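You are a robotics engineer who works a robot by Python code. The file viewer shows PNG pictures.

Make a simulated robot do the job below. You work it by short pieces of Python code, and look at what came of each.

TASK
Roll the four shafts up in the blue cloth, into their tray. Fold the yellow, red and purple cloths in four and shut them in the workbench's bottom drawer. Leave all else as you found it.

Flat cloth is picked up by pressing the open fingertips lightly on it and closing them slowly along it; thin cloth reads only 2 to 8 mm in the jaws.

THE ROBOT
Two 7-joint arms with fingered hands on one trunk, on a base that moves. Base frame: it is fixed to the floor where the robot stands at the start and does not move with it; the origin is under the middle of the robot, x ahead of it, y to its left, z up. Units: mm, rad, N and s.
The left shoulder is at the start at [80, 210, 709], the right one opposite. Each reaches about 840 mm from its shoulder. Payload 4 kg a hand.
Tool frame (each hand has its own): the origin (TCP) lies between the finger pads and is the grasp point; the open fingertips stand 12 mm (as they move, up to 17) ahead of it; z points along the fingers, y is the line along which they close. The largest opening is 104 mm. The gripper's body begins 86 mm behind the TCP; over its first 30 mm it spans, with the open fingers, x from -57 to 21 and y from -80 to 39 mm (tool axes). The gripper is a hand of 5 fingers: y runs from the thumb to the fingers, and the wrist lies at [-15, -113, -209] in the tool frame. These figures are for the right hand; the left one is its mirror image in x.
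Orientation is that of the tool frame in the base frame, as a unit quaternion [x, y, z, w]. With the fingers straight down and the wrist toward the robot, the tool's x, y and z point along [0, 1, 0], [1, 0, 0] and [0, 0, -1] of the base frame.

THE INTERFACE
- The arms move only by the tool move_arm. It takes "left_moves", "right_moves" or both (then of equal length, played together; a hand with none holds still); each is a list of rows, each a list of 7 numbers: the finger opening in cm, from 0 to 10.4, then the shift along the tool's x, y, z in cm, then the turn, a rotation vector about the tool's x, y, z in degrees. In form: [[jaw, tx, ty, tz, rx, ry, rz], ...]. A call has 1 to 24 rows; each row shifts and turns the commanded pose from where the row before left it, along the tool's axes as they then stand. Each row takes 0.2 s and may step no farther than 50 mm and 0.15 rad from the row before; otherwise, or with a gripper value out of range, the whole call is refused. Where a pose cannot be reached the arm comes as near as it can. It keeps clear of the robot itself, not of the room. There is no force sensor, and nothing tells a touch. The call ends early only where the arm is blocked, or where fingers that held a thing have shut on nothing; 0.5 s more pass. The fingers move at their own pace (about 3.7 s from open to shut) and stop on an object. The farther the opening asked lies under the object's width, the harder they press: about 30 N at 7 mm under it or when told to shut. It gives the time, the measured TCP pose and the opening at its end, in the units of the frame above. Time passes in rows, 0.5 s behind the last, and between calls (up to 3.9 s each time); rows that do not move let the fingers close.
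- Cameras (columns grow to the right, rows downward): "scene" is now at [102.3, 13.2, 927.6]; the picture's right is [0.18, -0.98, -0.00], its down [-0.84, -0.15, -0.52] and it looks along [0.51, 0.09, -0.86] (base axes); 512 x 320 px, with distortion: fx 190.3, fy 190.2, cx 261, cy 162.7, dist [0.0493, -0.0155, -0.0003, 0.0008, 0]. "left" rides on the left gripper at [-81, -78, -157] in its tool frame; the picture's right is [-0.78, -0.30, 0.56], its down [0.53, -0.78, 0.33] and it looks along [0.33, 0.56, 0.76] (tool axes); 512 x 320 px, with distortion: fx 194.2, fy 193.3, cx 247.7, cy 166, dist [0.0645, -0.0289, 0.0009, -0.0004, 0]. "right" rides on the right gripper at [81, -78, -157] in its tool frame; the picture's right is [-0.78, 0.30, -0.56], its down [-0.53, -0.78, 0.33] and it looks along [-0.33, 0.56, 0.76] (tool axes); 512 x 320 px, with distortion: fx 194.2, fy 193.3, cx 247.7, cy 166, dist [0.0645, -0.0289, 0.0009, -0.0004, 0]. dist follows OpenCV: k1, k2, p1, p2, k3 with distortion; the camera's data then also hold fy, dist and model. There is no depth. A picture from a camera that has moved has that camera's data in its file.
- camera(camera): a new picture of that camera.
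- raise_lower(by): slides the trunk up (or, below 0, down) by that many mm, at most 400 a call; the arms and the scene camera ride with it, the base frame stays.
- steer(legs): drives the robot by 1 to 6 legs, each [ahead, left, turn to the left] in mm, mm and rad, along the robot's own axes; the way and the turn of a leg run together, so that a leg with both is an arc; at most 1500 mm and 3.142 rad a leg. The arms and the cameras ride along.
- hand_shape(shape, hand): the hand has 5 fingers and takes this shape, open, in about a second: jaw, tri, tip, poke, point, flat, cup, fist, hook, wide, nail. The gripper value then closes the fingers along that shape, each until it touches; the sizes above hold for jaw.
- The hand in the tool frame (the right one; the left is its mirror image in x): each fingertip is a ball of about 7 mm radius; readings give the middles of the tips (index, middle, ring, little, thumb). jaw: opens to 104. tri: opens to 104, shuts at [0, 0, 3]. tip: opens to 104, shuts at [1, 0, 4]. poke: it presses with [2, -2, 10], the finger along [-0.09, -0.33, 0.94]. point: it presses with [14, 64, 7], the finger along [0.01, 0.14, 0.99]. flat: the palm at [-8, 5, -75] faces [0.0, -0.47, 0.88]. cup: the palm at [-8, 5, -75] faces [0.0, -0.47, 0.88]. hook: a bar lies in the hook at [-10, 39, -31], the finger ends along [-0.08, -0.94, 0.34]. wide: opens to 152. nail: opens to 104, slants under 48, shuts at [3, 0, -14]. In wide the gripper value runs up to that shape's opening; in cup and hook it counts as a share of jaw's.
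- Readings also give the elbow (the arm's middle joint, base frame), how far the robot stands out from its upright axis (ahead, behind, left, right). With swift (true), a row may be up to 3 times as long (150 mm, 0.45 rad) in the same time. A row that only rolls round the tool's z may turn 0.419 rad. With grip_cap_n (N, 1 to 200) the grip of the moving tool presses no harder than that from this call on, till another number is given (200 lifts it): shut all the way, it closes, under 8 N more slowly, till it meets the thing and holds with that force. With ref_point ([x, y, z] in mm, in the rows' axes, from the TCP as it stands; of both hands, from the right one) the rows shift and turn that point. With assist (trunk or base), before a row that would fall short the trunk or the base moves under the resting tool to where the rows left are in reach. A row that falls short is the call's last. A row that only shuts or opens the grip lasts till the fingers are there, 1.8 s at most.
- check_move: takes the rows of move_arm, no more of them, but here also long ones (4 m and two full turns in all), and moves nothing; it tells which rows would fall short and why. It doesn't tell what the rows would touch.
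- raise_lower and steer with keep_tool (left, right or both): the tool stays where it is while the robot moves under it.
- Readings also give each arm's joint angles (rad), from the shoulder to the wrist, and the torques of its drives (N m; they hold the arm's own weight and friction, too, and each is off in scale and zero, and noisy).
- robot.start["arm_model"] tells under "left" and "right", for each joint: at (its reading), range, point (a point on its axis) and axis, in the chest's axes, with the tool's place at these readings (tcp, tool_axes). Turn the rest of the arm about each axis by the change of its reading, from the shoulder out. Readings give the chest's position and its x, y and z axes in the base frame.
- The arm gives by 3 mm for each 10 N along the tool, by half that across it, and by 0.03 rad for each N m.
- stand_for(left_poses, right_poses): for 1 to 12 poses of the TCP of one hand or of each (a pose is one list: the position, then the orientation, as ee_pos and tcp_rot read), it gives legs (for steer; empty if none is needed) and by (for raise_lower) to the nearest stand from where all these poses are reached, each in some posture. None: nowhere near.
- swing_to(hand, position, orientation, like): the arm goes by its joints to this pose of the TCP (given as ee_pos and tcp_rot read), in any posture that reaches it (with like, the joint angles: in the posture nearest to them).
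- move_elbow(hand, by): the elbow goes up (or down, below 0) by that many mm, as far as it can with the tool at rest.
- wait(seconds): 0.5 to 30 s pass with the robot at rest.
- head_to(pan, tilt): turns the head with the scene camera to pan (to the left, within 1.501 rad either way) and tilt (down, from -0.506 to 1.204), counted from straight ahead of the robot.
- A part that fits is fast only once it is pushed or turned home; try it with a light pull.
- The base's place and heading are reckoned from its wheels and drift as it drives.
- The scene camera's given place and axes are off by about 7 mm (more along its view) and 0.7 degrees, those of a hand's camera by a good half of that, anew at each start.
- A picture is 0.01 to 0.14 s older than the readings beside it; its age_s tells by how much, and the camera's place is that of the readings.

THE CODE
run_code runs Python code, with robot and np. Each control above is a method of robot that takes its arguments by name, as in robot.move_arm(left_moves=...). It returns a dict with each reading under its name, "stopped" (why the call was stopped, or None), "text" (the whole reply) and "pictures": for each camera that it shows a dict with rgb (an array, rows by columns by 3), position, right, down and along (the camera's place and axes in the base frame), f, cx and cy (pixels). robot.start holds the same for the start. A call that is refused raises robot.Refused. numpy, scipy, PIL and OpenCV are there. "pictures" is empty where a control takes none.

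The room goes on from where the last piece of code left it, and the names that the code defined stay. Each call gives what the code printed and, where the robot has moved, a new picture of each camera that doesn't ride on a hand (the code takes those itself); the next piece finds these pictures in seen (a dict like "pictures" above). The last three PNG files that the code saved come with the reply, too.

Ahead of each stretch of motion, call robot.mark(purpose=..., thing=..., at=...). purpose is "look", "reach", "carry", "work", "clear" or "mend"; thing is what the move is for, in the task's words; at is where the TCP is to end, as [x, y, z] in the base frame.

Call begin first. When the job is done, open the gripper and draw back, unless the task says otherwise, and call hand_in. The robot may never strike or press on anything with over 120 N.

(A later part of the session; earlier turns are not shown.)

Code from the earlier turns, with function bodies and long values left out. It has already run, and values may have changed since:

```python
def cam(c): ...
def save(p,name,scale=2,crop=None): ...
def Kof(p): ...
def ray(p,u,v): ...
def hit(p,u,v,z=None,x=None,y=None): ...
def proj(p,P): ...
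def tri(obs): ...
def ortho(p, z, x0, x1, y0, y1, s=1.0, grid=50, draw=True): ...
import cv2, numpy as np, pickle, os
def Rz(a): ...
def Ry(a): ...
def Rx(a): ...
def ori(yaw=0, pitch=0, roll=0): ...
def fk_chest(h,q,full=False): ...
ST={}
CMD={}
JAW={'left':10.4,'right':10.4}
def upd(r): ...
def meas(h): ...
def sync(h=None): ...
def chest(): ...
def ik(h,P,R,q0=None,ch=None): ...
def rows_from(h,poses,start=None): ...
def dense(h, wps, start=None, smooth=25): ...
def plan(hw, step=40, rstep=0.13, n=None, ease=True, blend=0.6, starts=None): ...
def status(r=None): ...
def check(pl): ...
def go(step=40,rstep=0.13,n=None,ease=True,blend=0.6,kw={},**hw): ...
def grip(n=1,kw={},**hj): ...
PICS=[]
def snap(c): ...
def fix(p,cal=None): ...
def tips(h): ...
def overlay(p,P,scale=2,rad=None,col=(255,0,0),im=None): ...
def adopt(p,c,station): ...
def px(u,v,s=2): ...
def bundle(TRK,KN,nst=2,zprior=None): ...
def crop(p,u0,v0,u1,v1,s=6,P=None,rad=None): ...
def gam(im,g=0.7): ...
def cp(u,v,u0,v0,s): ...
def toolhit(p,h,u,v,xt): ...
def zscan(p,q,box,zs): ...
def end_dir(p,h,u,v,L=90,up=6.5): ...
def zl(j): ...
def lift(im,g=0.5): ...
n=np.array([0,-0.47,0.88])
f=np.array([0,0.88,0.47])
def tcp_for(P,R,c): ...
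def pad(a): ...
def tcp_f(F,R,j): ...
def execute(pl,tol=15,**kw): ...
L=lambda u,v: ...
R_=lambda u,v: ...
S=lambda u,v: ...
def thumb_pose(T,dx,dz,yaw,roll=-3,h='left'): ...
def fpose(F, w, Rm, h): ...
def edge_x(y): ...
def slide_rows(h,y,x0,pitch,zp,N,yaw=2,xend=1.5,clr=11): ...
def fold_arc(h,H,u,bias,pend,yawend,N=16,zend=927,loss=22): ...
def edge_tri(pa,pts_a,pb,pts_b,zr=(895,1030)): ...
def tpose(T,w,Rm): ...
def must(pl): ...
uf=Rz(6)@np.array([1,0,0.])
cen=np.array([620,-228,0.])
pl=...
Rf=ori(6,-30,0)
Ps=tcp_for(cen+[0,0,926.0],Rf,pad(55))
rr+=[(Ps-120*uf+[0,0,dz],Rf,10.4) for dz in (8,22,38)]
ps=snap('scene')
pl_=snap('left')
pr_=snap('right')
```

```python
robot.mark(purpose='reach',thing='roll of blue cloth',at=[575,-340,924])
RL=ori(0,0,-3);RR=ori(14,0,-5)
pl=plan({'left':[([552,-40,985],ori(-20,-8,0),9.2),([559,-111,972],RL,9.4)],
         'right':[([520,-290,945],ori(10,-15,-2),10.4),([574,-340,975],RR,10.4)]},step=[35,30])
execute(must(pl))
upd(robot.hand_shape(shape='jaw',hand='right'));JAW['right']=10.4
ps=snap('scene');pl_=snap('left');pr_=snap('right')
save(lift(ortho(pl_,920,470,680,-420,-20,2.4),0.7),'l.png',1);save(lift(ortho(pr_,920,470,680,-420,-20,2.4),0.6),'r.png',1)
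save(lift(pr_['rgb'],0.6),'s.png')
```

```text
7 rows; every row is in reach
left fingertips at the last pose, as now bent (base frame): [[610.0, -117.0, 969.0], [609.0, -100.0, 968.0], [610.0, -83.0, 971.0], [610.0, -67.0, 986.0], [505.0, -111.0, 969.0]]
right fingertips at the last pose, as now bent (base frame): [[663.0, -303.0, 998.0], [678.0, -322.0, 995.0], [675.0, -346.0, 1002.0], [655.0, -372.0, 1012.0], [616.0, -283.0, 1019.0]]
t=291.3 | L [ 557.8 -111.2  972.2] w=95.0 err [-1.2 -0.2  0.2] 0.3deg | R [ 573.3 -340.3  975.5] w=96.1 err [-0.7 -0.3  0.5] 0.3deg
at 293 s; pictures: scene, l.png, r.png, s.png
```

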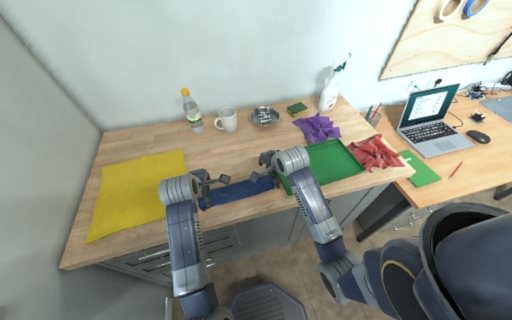

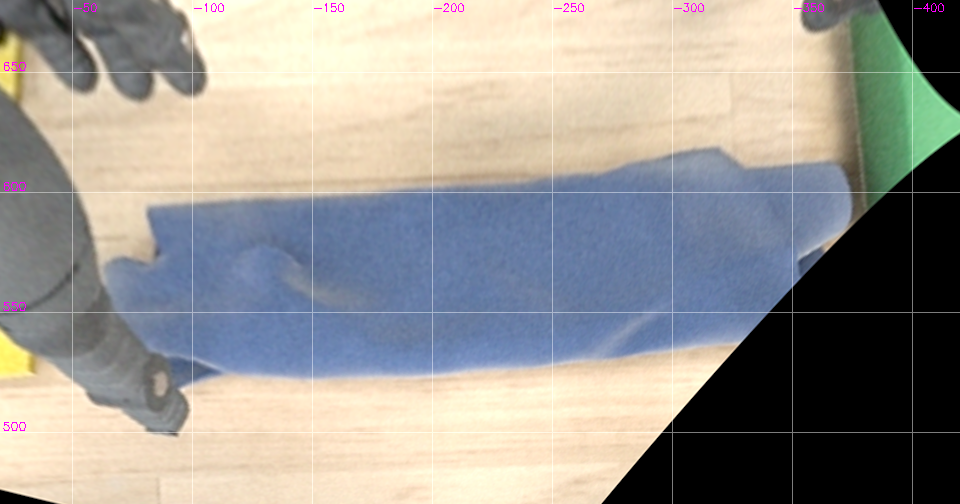

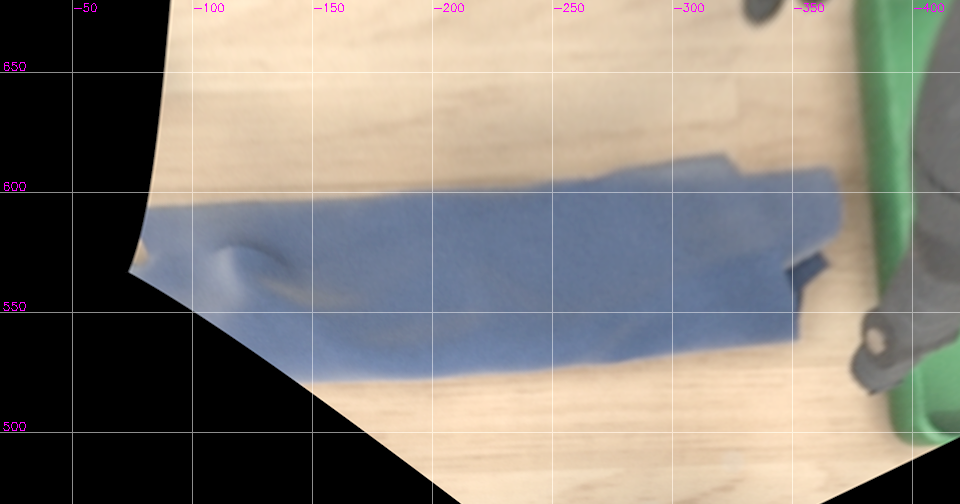

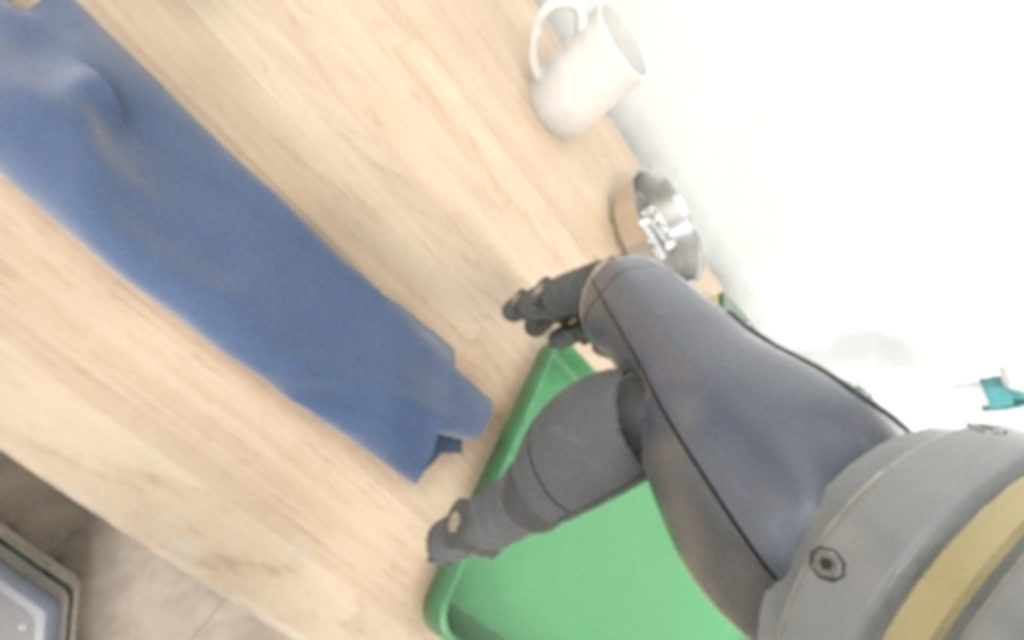

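```python
RR=ori(6,0,-4);RL=ori(0,0,-2)
PL=np.array([559,-110,923.5]);PR=np.array([574,-338,922.3])
p1=plan({'left':[(PL+[0,0,14],RL,9.2),(PL,RL,8.8)],'right':[(PR+[0,0,14],RR,9.2),(PR,RR,8.8)]},step=[18,8],ease=False)
for j in list(np.arange(8.25,1.1,-0.55))+[0,0,0]:
    p1['left'].append((PL,RL,j));p1['right'].append((PR,RR,j))
try: execute(must(p1),grip_cap_n=30)
except RuntimeError as e: print(e)
ps=snap('scene');pl_=snap('left');pr_=snap('right')
save(lift(pl_['rgb'],0.7),'l.png');save(lift(pr_['rgb'],0.6),'r.png')
print(np.round(tips('left'),1),np.round(tips('right'),1))
```

```text
20 rows; every row is in reach
left fingertips at the last pose, as now bent (base frame): [[612.0, -116.0, 920.0], [612.0, -99.0, 919.0], [612.0, -82.0, 922.0], [612.0, -66.0, 939.0], [503.0, -110.0, 921.0]]
right fingertips at the last pose, as now bent (base frame): [[630.0, -326.0, 919.0], [634.0, -343.0, 920.0], [636.0, -359.0, 925.0], [634.0, -373.0, 945.0], [513.0, -344.0, 922.0]]
t=301.5 | L [ 558.1 -109.5  924.2] w=6.8 err [-0.9  0.5  0.7] 0.3deg | R [ 572.7 -337.4  922.8] w=7.6 err [-1.3  0.6  0.5] 0.1deg 
[[ 570.9 -116.   920.9]
 [ 568.1  -98.   920.7]
 [ 563.8  -81.9  923.3]
 [ 566.3  -66.9  935. ]
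 [ 556.2 -112.6  924.4]] [[ 584.8 -331.7  918.9]
 [ 583.7 -347.5  920.2]
 [ 583.4 -363.3  924.1]
 [ 585.7 -378.4  937.1]
 [ 571.  -335.4  923.4]]
at 303 s; pictures: scene, l.png, r.png
```

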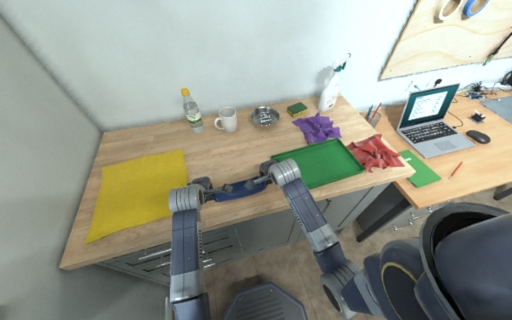

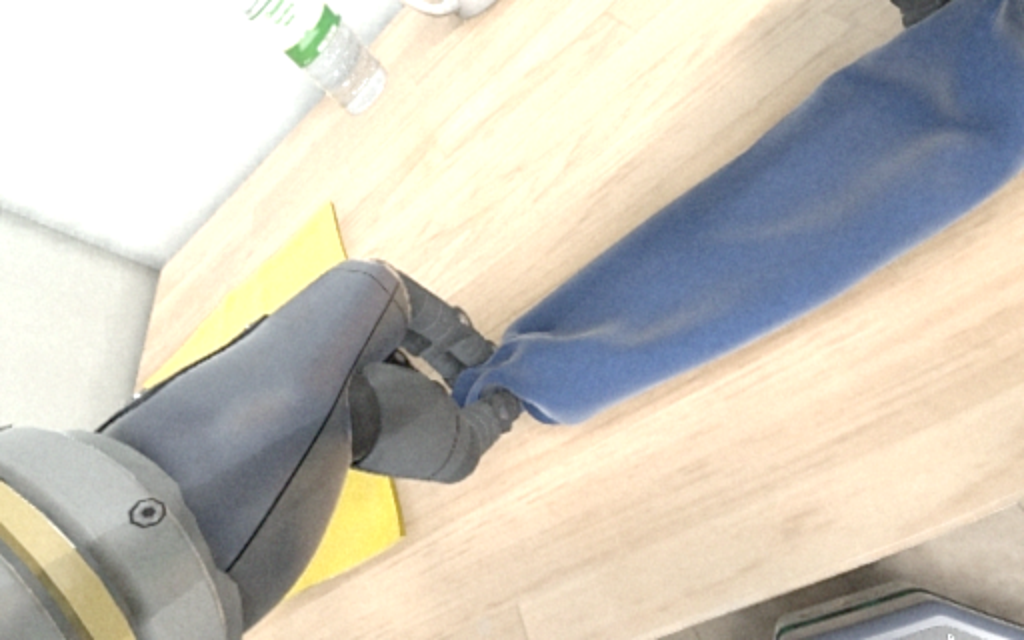

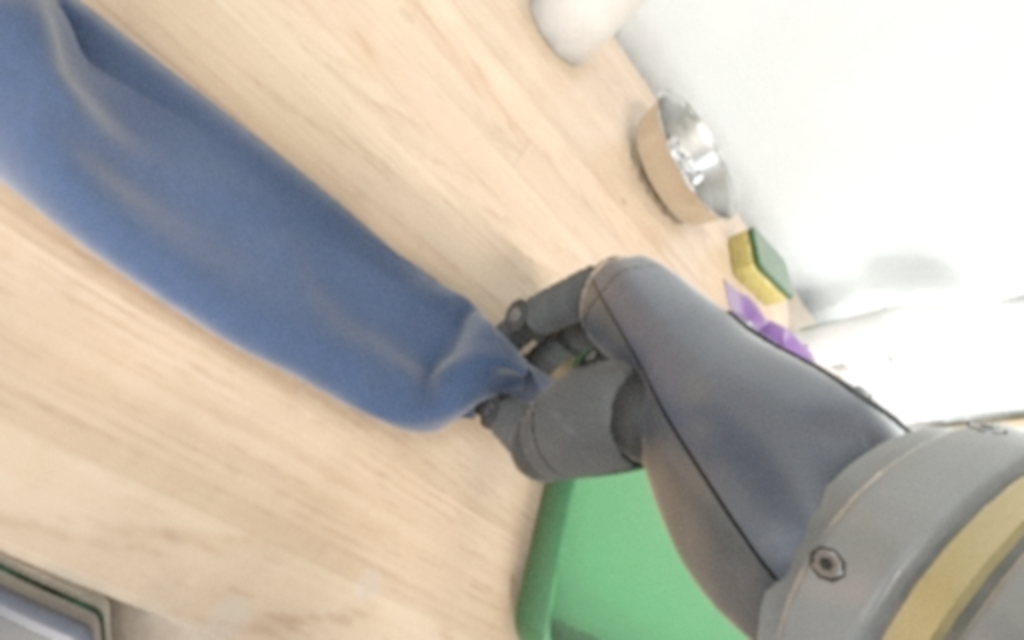

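```python
robot.mark(purpose='carry',thing='roll of blue cloth with the shafts',at=[610,-670,935])
pl=plan({'left':[(PL+[0,-5,18],RL,0),(PL+[0,-7,42],RL,0)],'right':[(PR+[0,5,18],RR,0),(PR+[0,7,43],RR,0)]},step=7)
try: execute(must(pl))
except RuntimeError as e: print(e)
ps=snap('scene');pl_=snap('left');pr_=snap('right')
save(lift(pl_['rgb'],0.7),'l.png');save(lift(pr_['rgb'],0.6),'r.png')
print(ST['left_joint torques'],ST['right_joint torques'])
```

```text
8 rows; every row is in reach
left fingertips at the last pose, as now bent (base frame): [[570.0, -124.0, 961.0], [566.0, -106.0, 962.0], [561.0, -89.0, 965.0], [563.0, -74.0, 977.0], [555.0, -121.0, 965.0]]
right fingertips at the last pose, as now bent (base frame): [[582.0, -318.0, 961.0], [583.0, -341.0, 963.0], [580.0, -357.0, 968.0], [583.0, -372.0, 981.0], [574.0, -328.0, 967.0]]
t=304.8 | L [ 558.4 -117.   965.7] w=0.7 err [-0.6  0.   0.2] 0.3deg | R [ 572.6 -330.8  965. ] w=3.6 err [-1.4  0.2 -0.3] 0.1deg 
[-0.54, 8.22, -2.4, 8.11, 0.03, 0.72, 0.15] [-0.57, 8.43, 0.04, 6.1, -0.26, 0.92, 0.07]
at 306 s; pictures: scene, l.png, r.png
```

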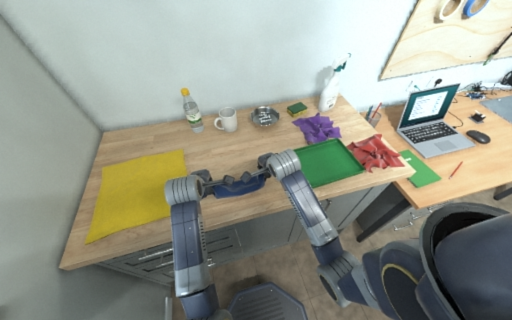

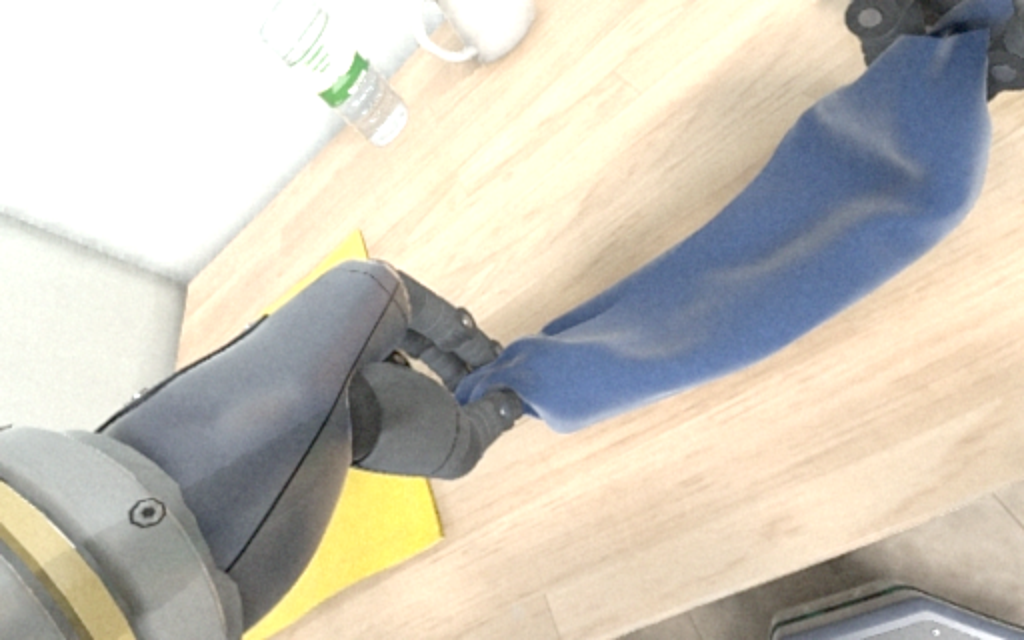

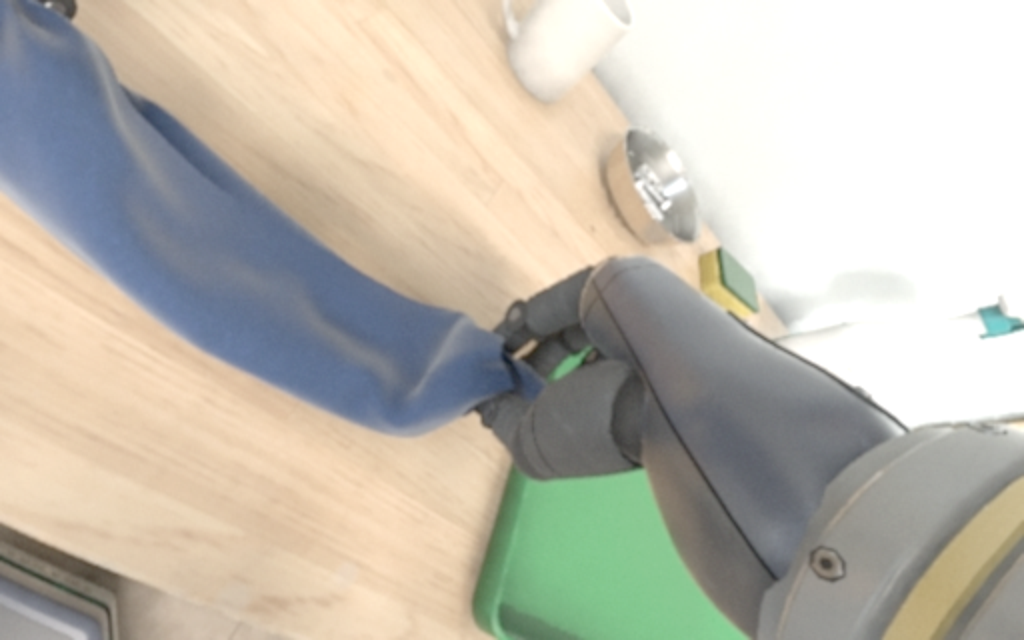

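```python
save(lift(crop(ps,190,160,290,220,10),0.6),'s.png',1)
save(lift(ortho(pl_,920,470,680,-420,-20,2.4),0.7),'l.png',1);save(lift(ortho(ps,920,470,680,-420,-20,2.4),0.6),'r.png',1)
print(pl_['position'],pr_['position'],ps['position'])
```

```text
[ 481.04  -192.426 1126.173] [ 485.603 -248.009 1115.926] [ 181.729 -215.701 1562.535]
at 306 s; pictures: s.png, l.png, r.png
```

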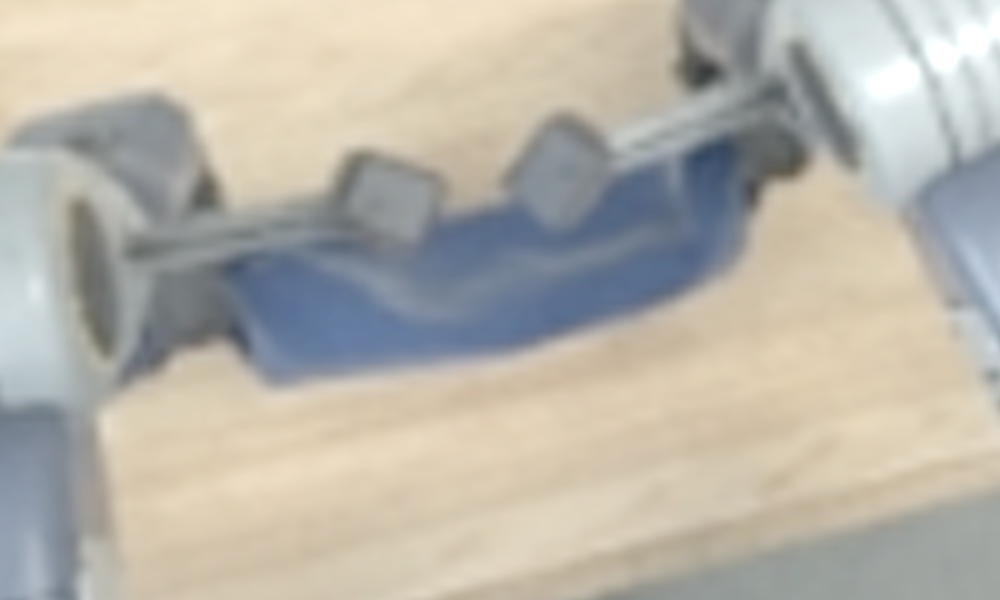

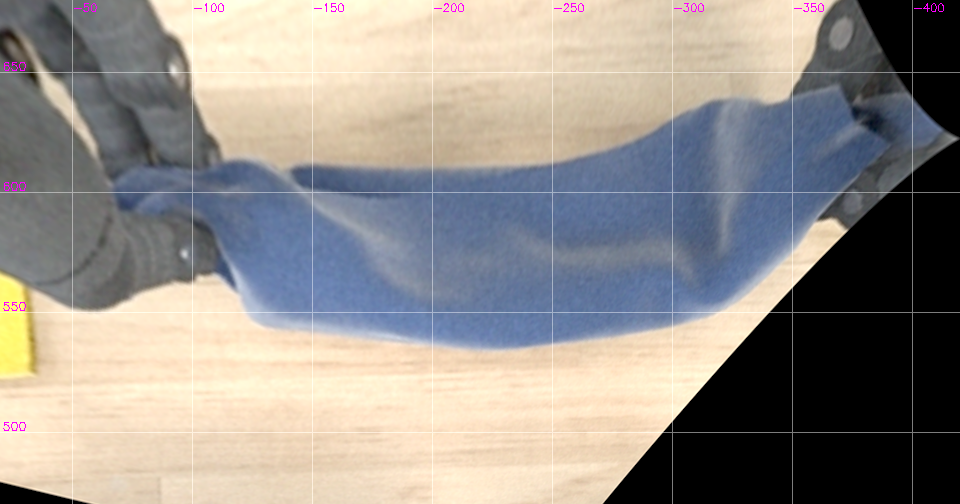

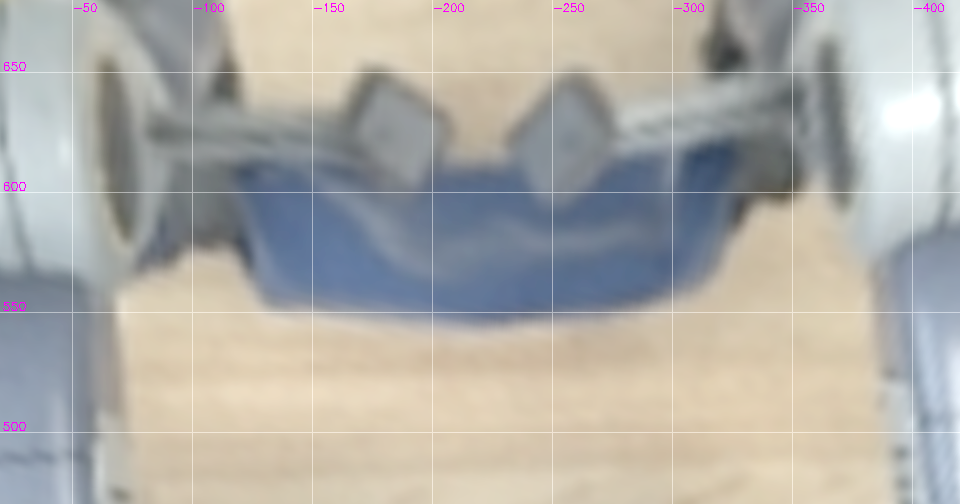

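```python
pl=plan({'left':[(PL+[15,-7,60],RL,0),(PL+[42,-7,68],RL,0)],'right':[(PR+[15,7,60],RR,0),(PR+[46,7,68],RR,0)]},step=14)
execute(must(pl))
r=upd(robot.steer(legs=[[0,-332,0]]));sync();status(r);print(ST['robot x, y, heading'])
ps=snap('scene');pl_=snap('left');pr_=snap('right')
save(lift(ortho(ps,934,460,780,-780,-330,2.0),0.7),'s.png',1)
save(lift(pl_['rgb'],0.7),'l.png');save(lift(pr_['rgb'],0.6),'r.png')
```

```text
5 rows; every row is in reach
left fingertips at the last pose, as now bent (base frame): [[612.0, -124.0, 987.0], [607.0, -106.0, 989.0], [603.0, -89.0, 991.0], [604.0, -74.0, 1003.0], [597.0, -122.0, 991.0]]
right fingertips at the last pose, as now bent (base frame): [[628.0, -318.0, 986.0], [629.0, -341.0, 988.0], [626.0, -357.0, 993.0], [629.0, -372.0, 1006.0], [620.0, -328.0, 992.0]]
t=307.0 | L [ 599.6 -116.9  992. ] w=0.7 err [-1.4  0.1  0.5] 0.3deg | R [ 618.5 -330.9  990.1] w=3.6 err [-1.5  0.1 -0.2] 0.1deg 
t=310.2 | L [ 601.4 -456.9  992.1] w=0.7 err [0. 0. 0.] 0.0deg | R [ 619.6 -670.7  990.3] w=1.8 err [0. 0. 0.] 0.0deg 
[77.7, -538.6, 0.002]
at 311 s; pictures: scene, s.png, l.png, r.png
```

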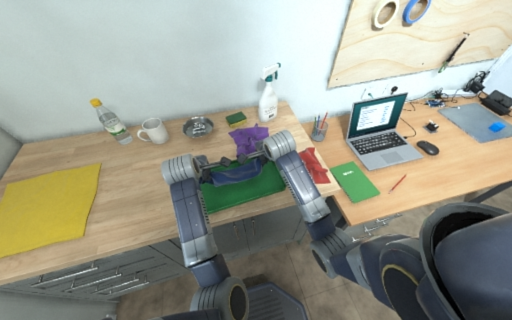

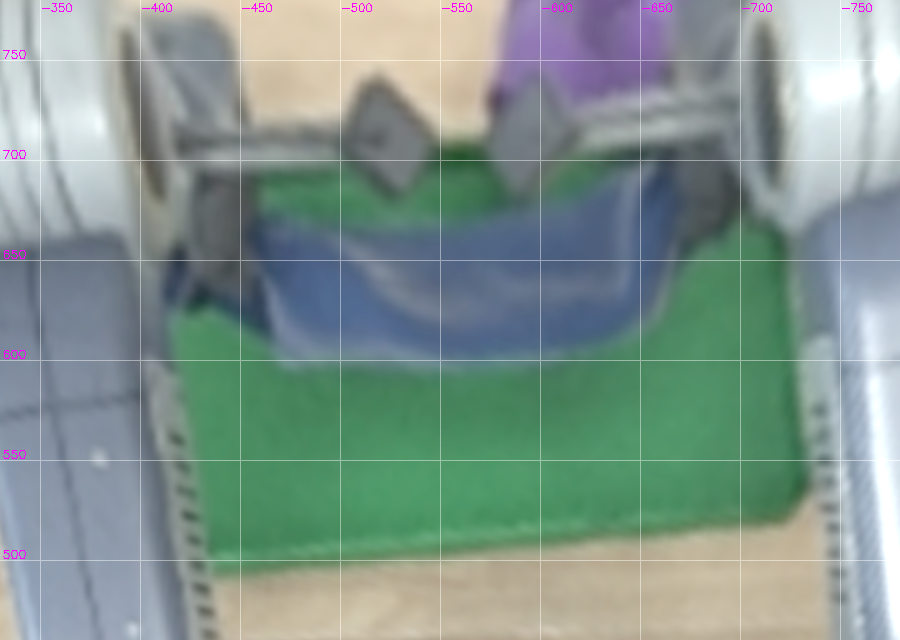

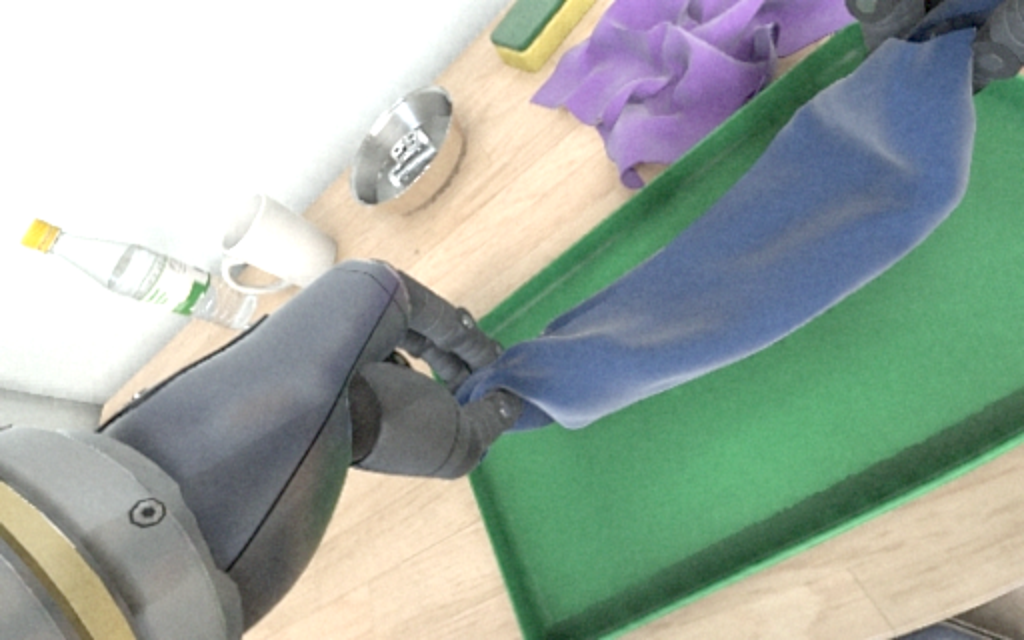

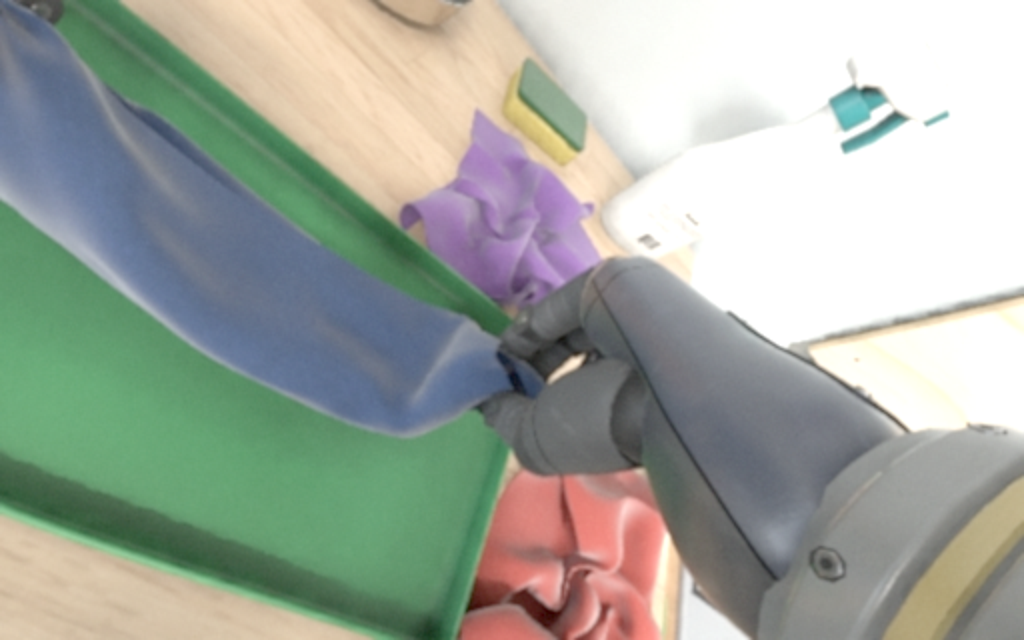

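```python
for p,qs in [(pl_,[(470,475),(525,636),(640,620),(1000,447),(482,320),(850,28)]),(pr_,[(508,460),(462,620),(5,512),(380,632)])]:
    print([np.round(hit(p,*px(*q),z=934)[:2]) for q in qs])
PL2=np.array([602,-450,932.]);PR2=np.array([621,-668,931.])
RL=CMD['left'][1];RR=CMD['right'][1]
pl=plan({'left':[(PL2+[0,-4,25],RL,0),(PL2,RL,0)],'right':[(PR2+[0,2,25],RR,0),(PR2,RR,0)]},step=[14,7])
execute(must(pl))
ps=snap('scene');pl_=snap('left');pr_=snap('right')
save(lift(pl_['rgb'],0.7),'l.png');save(lift(pr_['rgb'],0.6),'r.png')
```

```text
[array([ 597., -394.]), array([ 511., -401.]), array([ 503., -461.]), array([ 517., -610.]), array([ 696., -439.]), array([ 721., -710.])]
[array([ 626., -727.]), array([ 542., -736.]), array([ 509., -554.]), array([ 523., -696.])]
8 rows; every row is in reach
left fingertips at the last pose, as now bent (base frame): [[614.0, -457.0, 927.0], [609.0, -438.0, 929.0], [605.0, -421.0, 931.0], [606.0, -407.0, 943.0], [599.0, -454.0, 931.0]]
right fingertips at the last pose, as now bent (base frame): [[633.0, -660.0, 926.0], [631.0, -679.0, 928.0], [626.0, -694.0, 933.0], [630.0, -709.0, 946.0], [623.0, -666.0, 932.0]]
t=312.7 | L [ 602.1 -449.5  932.8] w=0.7 err [0.1 0.5 0.8] 0.2deg | R [ 620.9 -667.4  931.5] w=1.8 err [-0.1  0.6  0.5] 0.0deg
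at 313 s; pictures: scene, l.png, r.png
```

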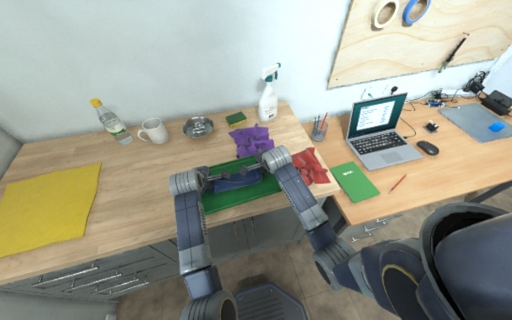

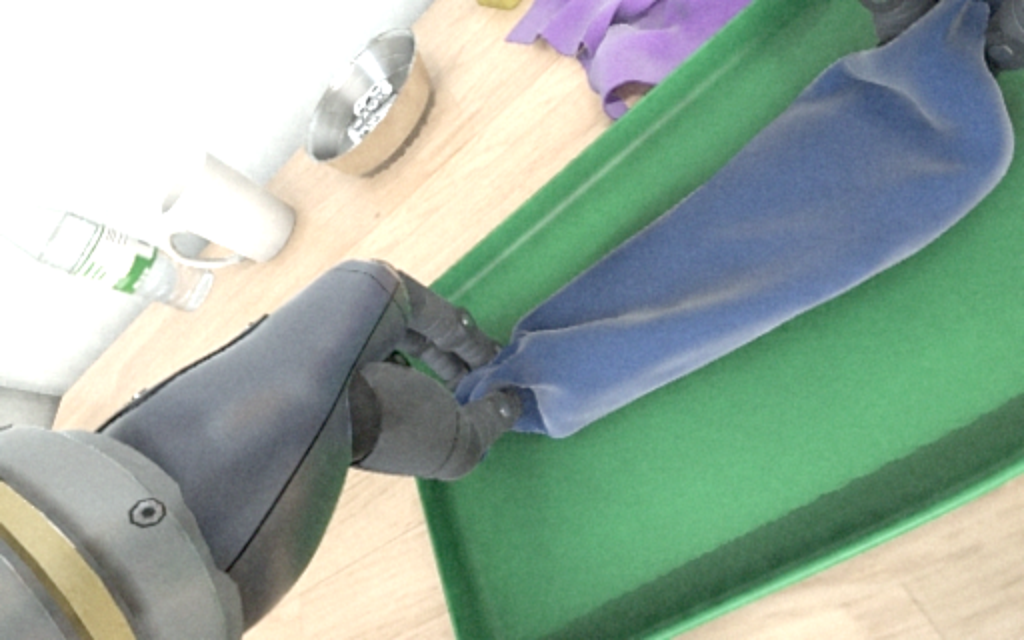

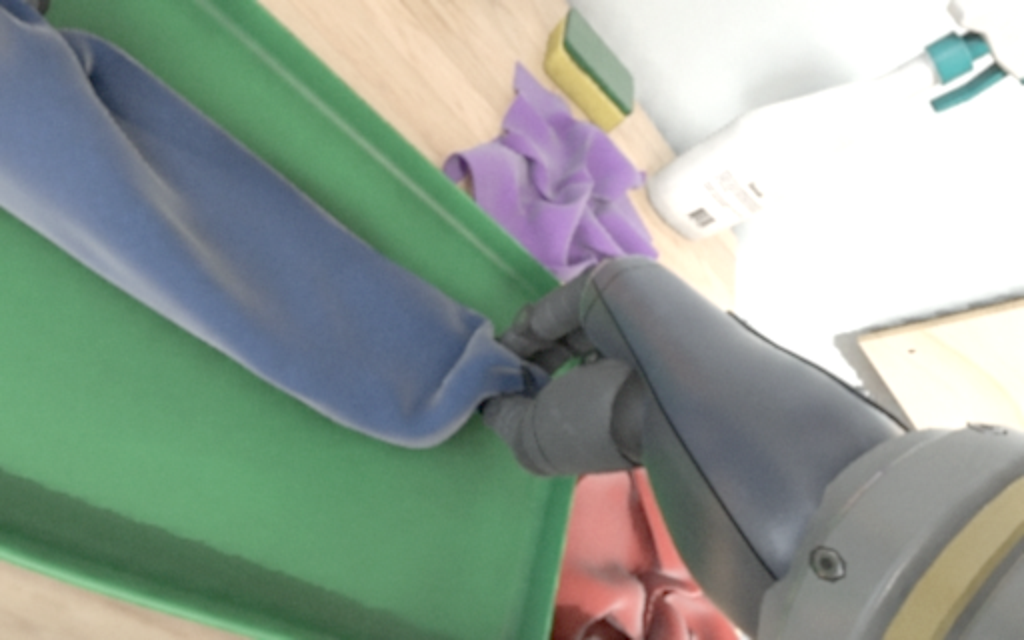

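```python
robot.mark(purpose='clear',thing='roll of blue cloth with the shafts',at=[602,-440,1010])
ll=[];rr=[]
for k,j in enumerate(np.arange(1.2,7.7,0.6)):
    dz=max(0,k-7)*3
    ll.append((PL2+[0,0,dz],RL,j));rr.append((PR2+[0,0,dz],RR,j))
p2=plan({'left':[(PL2+[0,4,45],RL,8.0),(PL2+[-10,20,90],RL,8.0)],'right':[(PR2+[0,-4,45],RR,8.0),(PR2+[-10,-25,90],RR,8.0)]},step=[13,22],starts={'left':ll[-1],'right':rr[-1]})
try: execute(must({'left':ll+p2['left'],'right':rr+p2['right']}))
except RuntimeError as e: print(e)
ps=snap('scene');pl_=snap('left');pr_=snap('right')
save(ps,'s.png');save(lift(pl_['rgb'],0.7),'l.png');save(lift(pr_['rgb'],0.6),'r.png')
```

```text
18 rows; every row is in reach
left fingertips at the last pose, as now bent (base frame): [[604.0, -436.0, 1017.0], [599.0, -418.0, 1019.0], [595.0, -401.0, 1021.0], [596.0, -387.0, 1033.0], [589.0, -434.0, 1021.0]]
right fingertips at the last pose, as now bent (base frame): [[623.0, -685.0, 1016.0], [621.0, -704.0, 1018.0], [617.0, -719.0, 1023.0], [620.0, -734.0, 1036.0], [613.0, -691.0, 1022.0]]
t=318.6 | L [ 591.6 -429.6 1022.6] w=77.8 err [-0.4  0.4  0.6] 0.2deg | R [ 610.9 -692.2 1021.3] w=78.8 err [-0.1  0.8  0.3] 0.0deg
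at 319 s; pictures: scene, s.png, l.png, r.png
```

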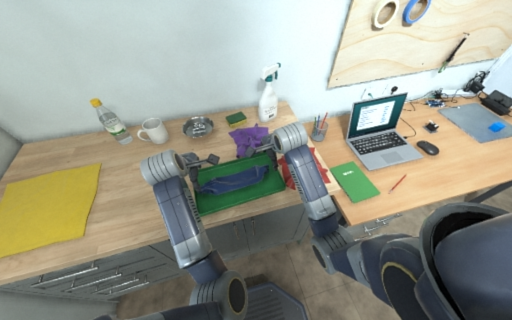

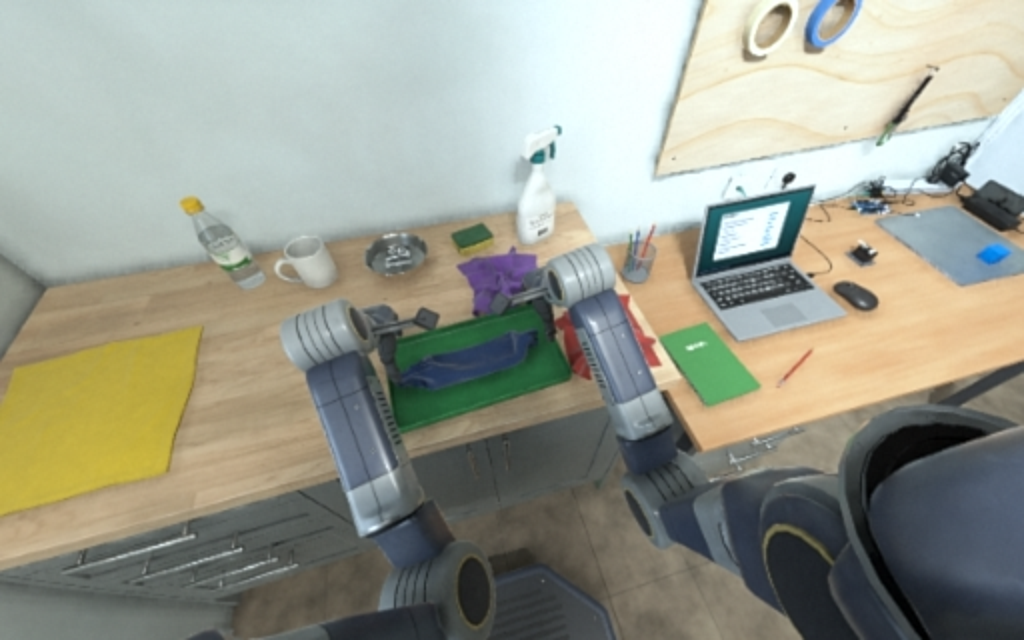

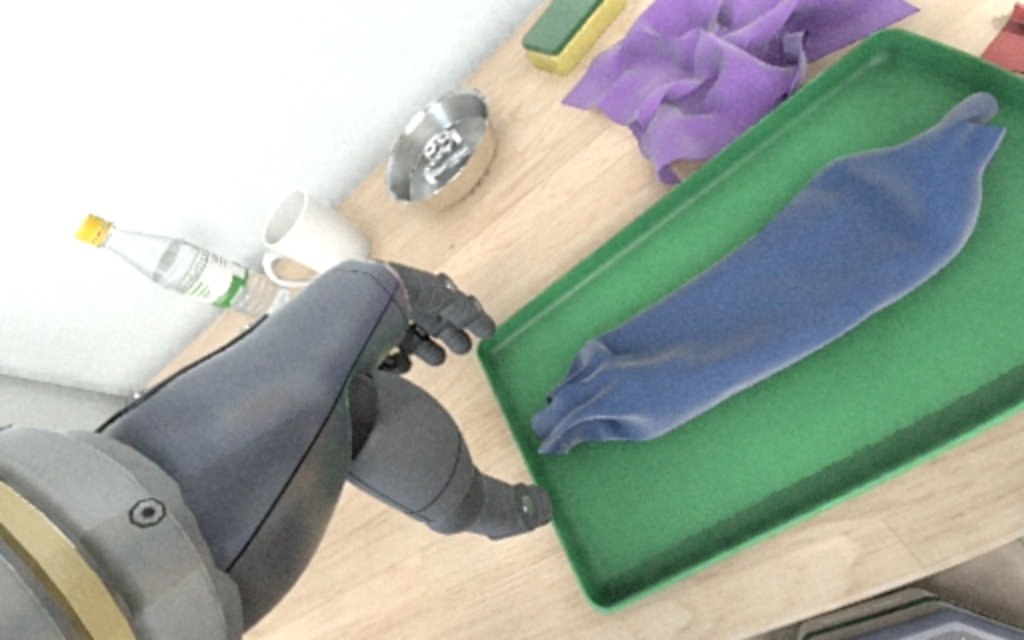

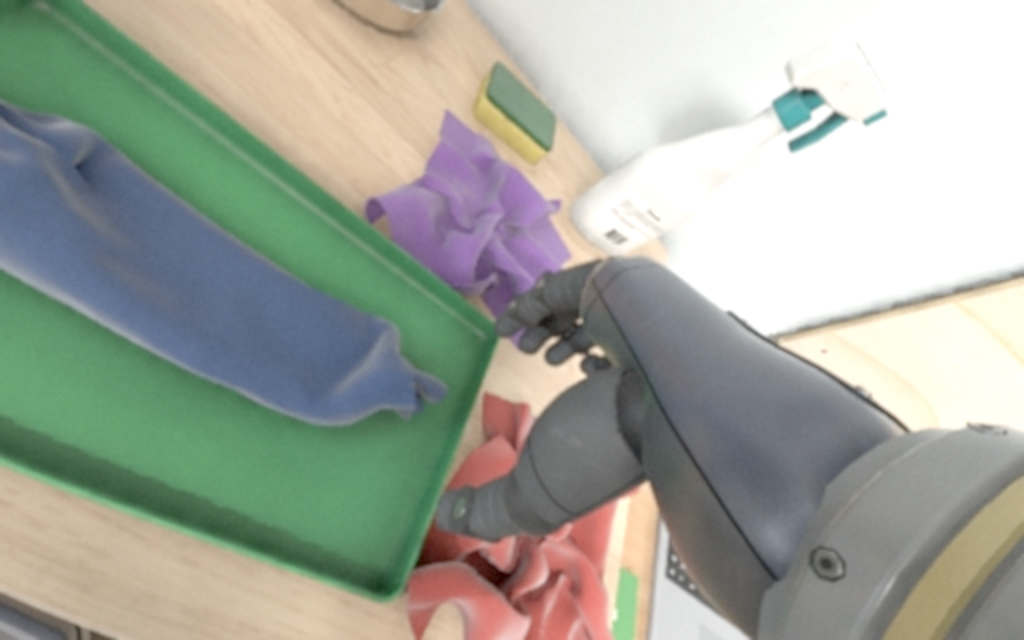

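```python
keepA=(ps,pl_,pr_)
robot.mark(purpose='reach',thing='yellow cloth',at=[510,270,1020])
b=ST['robot x, y, heading']
r=upd(robot.steer(legs=[[5-b[0],-75-b[1],0]]));status(r);print(ST['robot x, y, heading'])
r=upd(robot.head_to(pan=0.1,tilt=0.9));sync();status(r)
ps=snap('scene');pl_=snap('left');pr_=snap('right')
save(ps,'s.png');save(ortho(ps,912,420,920,-150,420,1.7),'l.png',1);save(lift(pr_['rgb'],0.8),'r.png')
```

```text
t=321.5 | L [ 516.9   31.  1021.8] w=77.8 err [-75.1 461.   -0.2] 0.5deg | R [ 533.7 -232.5 1020.8] w=78.8 err [-77.3 460.5  -0.2] 0.6deg 
[-0.2, -78.1, -0.007]
t=322.8 | L [ 516.2   33.2 1021.8] w=77.8 err [0. 0. 0.] 0.0deg | R [ 533.1 -230.4 1021.3] w=78.8 err [0. 0. 0.] 0.0deg
at 323 s; pictures: scene, s.png, l.png, r.png
```

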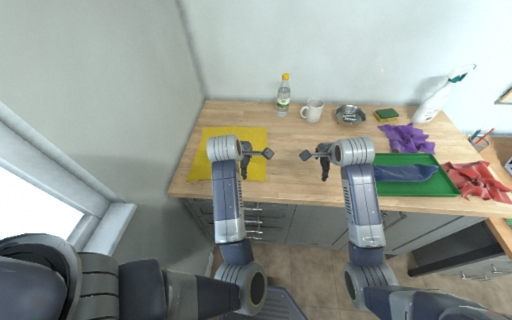

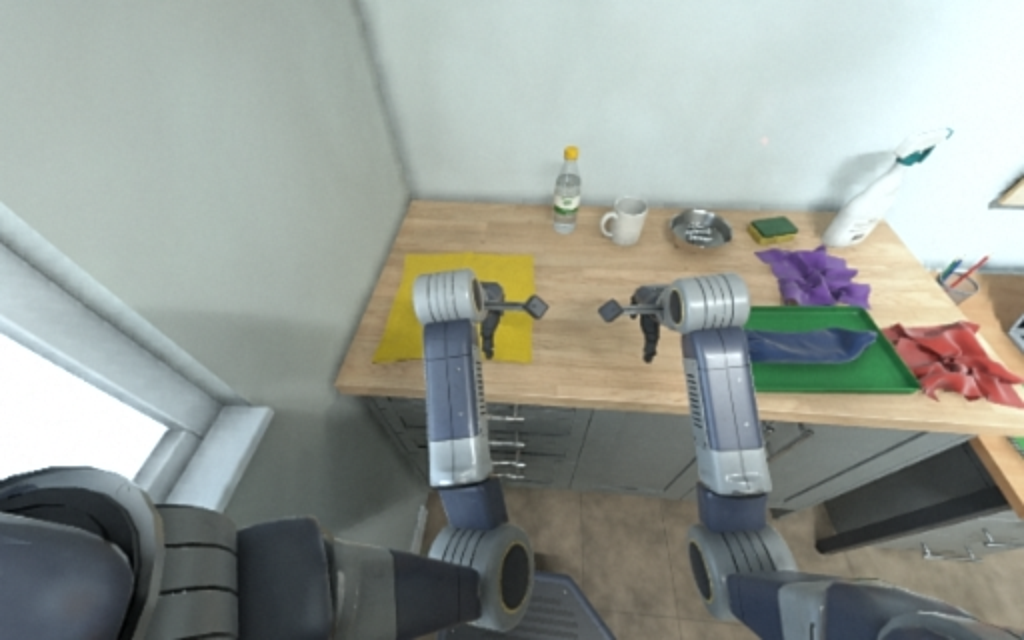

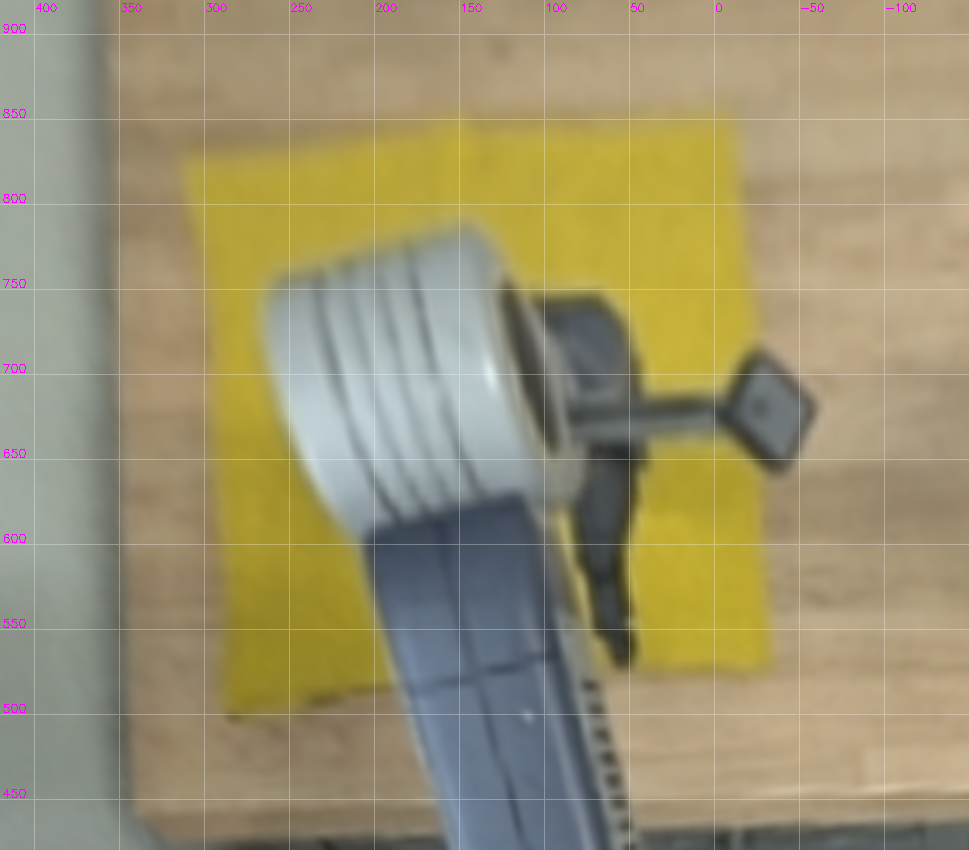

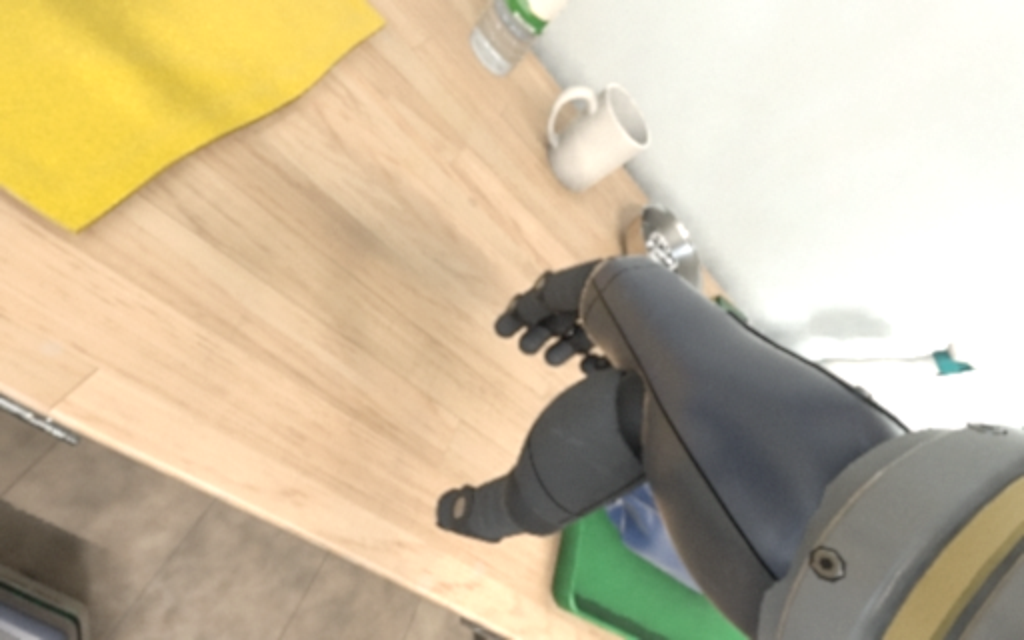

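```python
old=[p for p in PICS if p['cam']=='scene' and abs(p['st']['t']-220.9)<0.3][0]
print(tri([(old,*px(28,540)),(ps,*px(273,411))]))
print(tri([(old,*px(0,540)),(ps,*px(240,407))]))
for q in [(337,385),(412,200),(600,400),(900,415)]: print(np.round(hit(ps,*px(*q),z=910)))
for q in [(440,530),(300,570),(420,510)]: print('floor',np.round(hit(ps,*px(*q),z=0)))
print('R cam: corner',np.round(hit(pr_,*px(78,230),z=913),1),np.round(hit(pr_,*px(385,22),z=913),1),'edge',[np.round(hit(pr_,*px(*q),z=908),1) for q in [(5,400),(250,515),(480,628)]])
print(ST['stands out'],ST['left_elbow'],ST['right_elbow'])
save(ortho(pl_,913,420,900,-150,350,1.7),'l.png',1);save(ortho(pr_,913,420,900,-400,100,1.7),'r.png',1)
```

```text
(array([ 315.564,  315.734, 1061.324]), array([1.1, 1.1]))
(array([349.074, 421.253, 995.602]), array([2.4, 2.4]))
[443. 336. 910.]
[1061.  362.  910.]
[ 457. -170.  910.]
[ 481. -695.  910.]
floor [365. 277.   0.]
floor [205. 725.   0.]
floor [423. 367.   0.]
R cam: corner [526. -33. 913.] [849.8  -9.7 913. ] edge [array([450.3, -72.2, 908. ]), array([ 454. , -185.1,  908. ]), array([ 457.3, -352.6,  908. ])]
[610.0, 270.0, 300.0, 280.0] [151.0, -9.0, 1075.0] [186.0, -296.0, 1048.0]
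at 323 s; pictures: l.png, r.png
```

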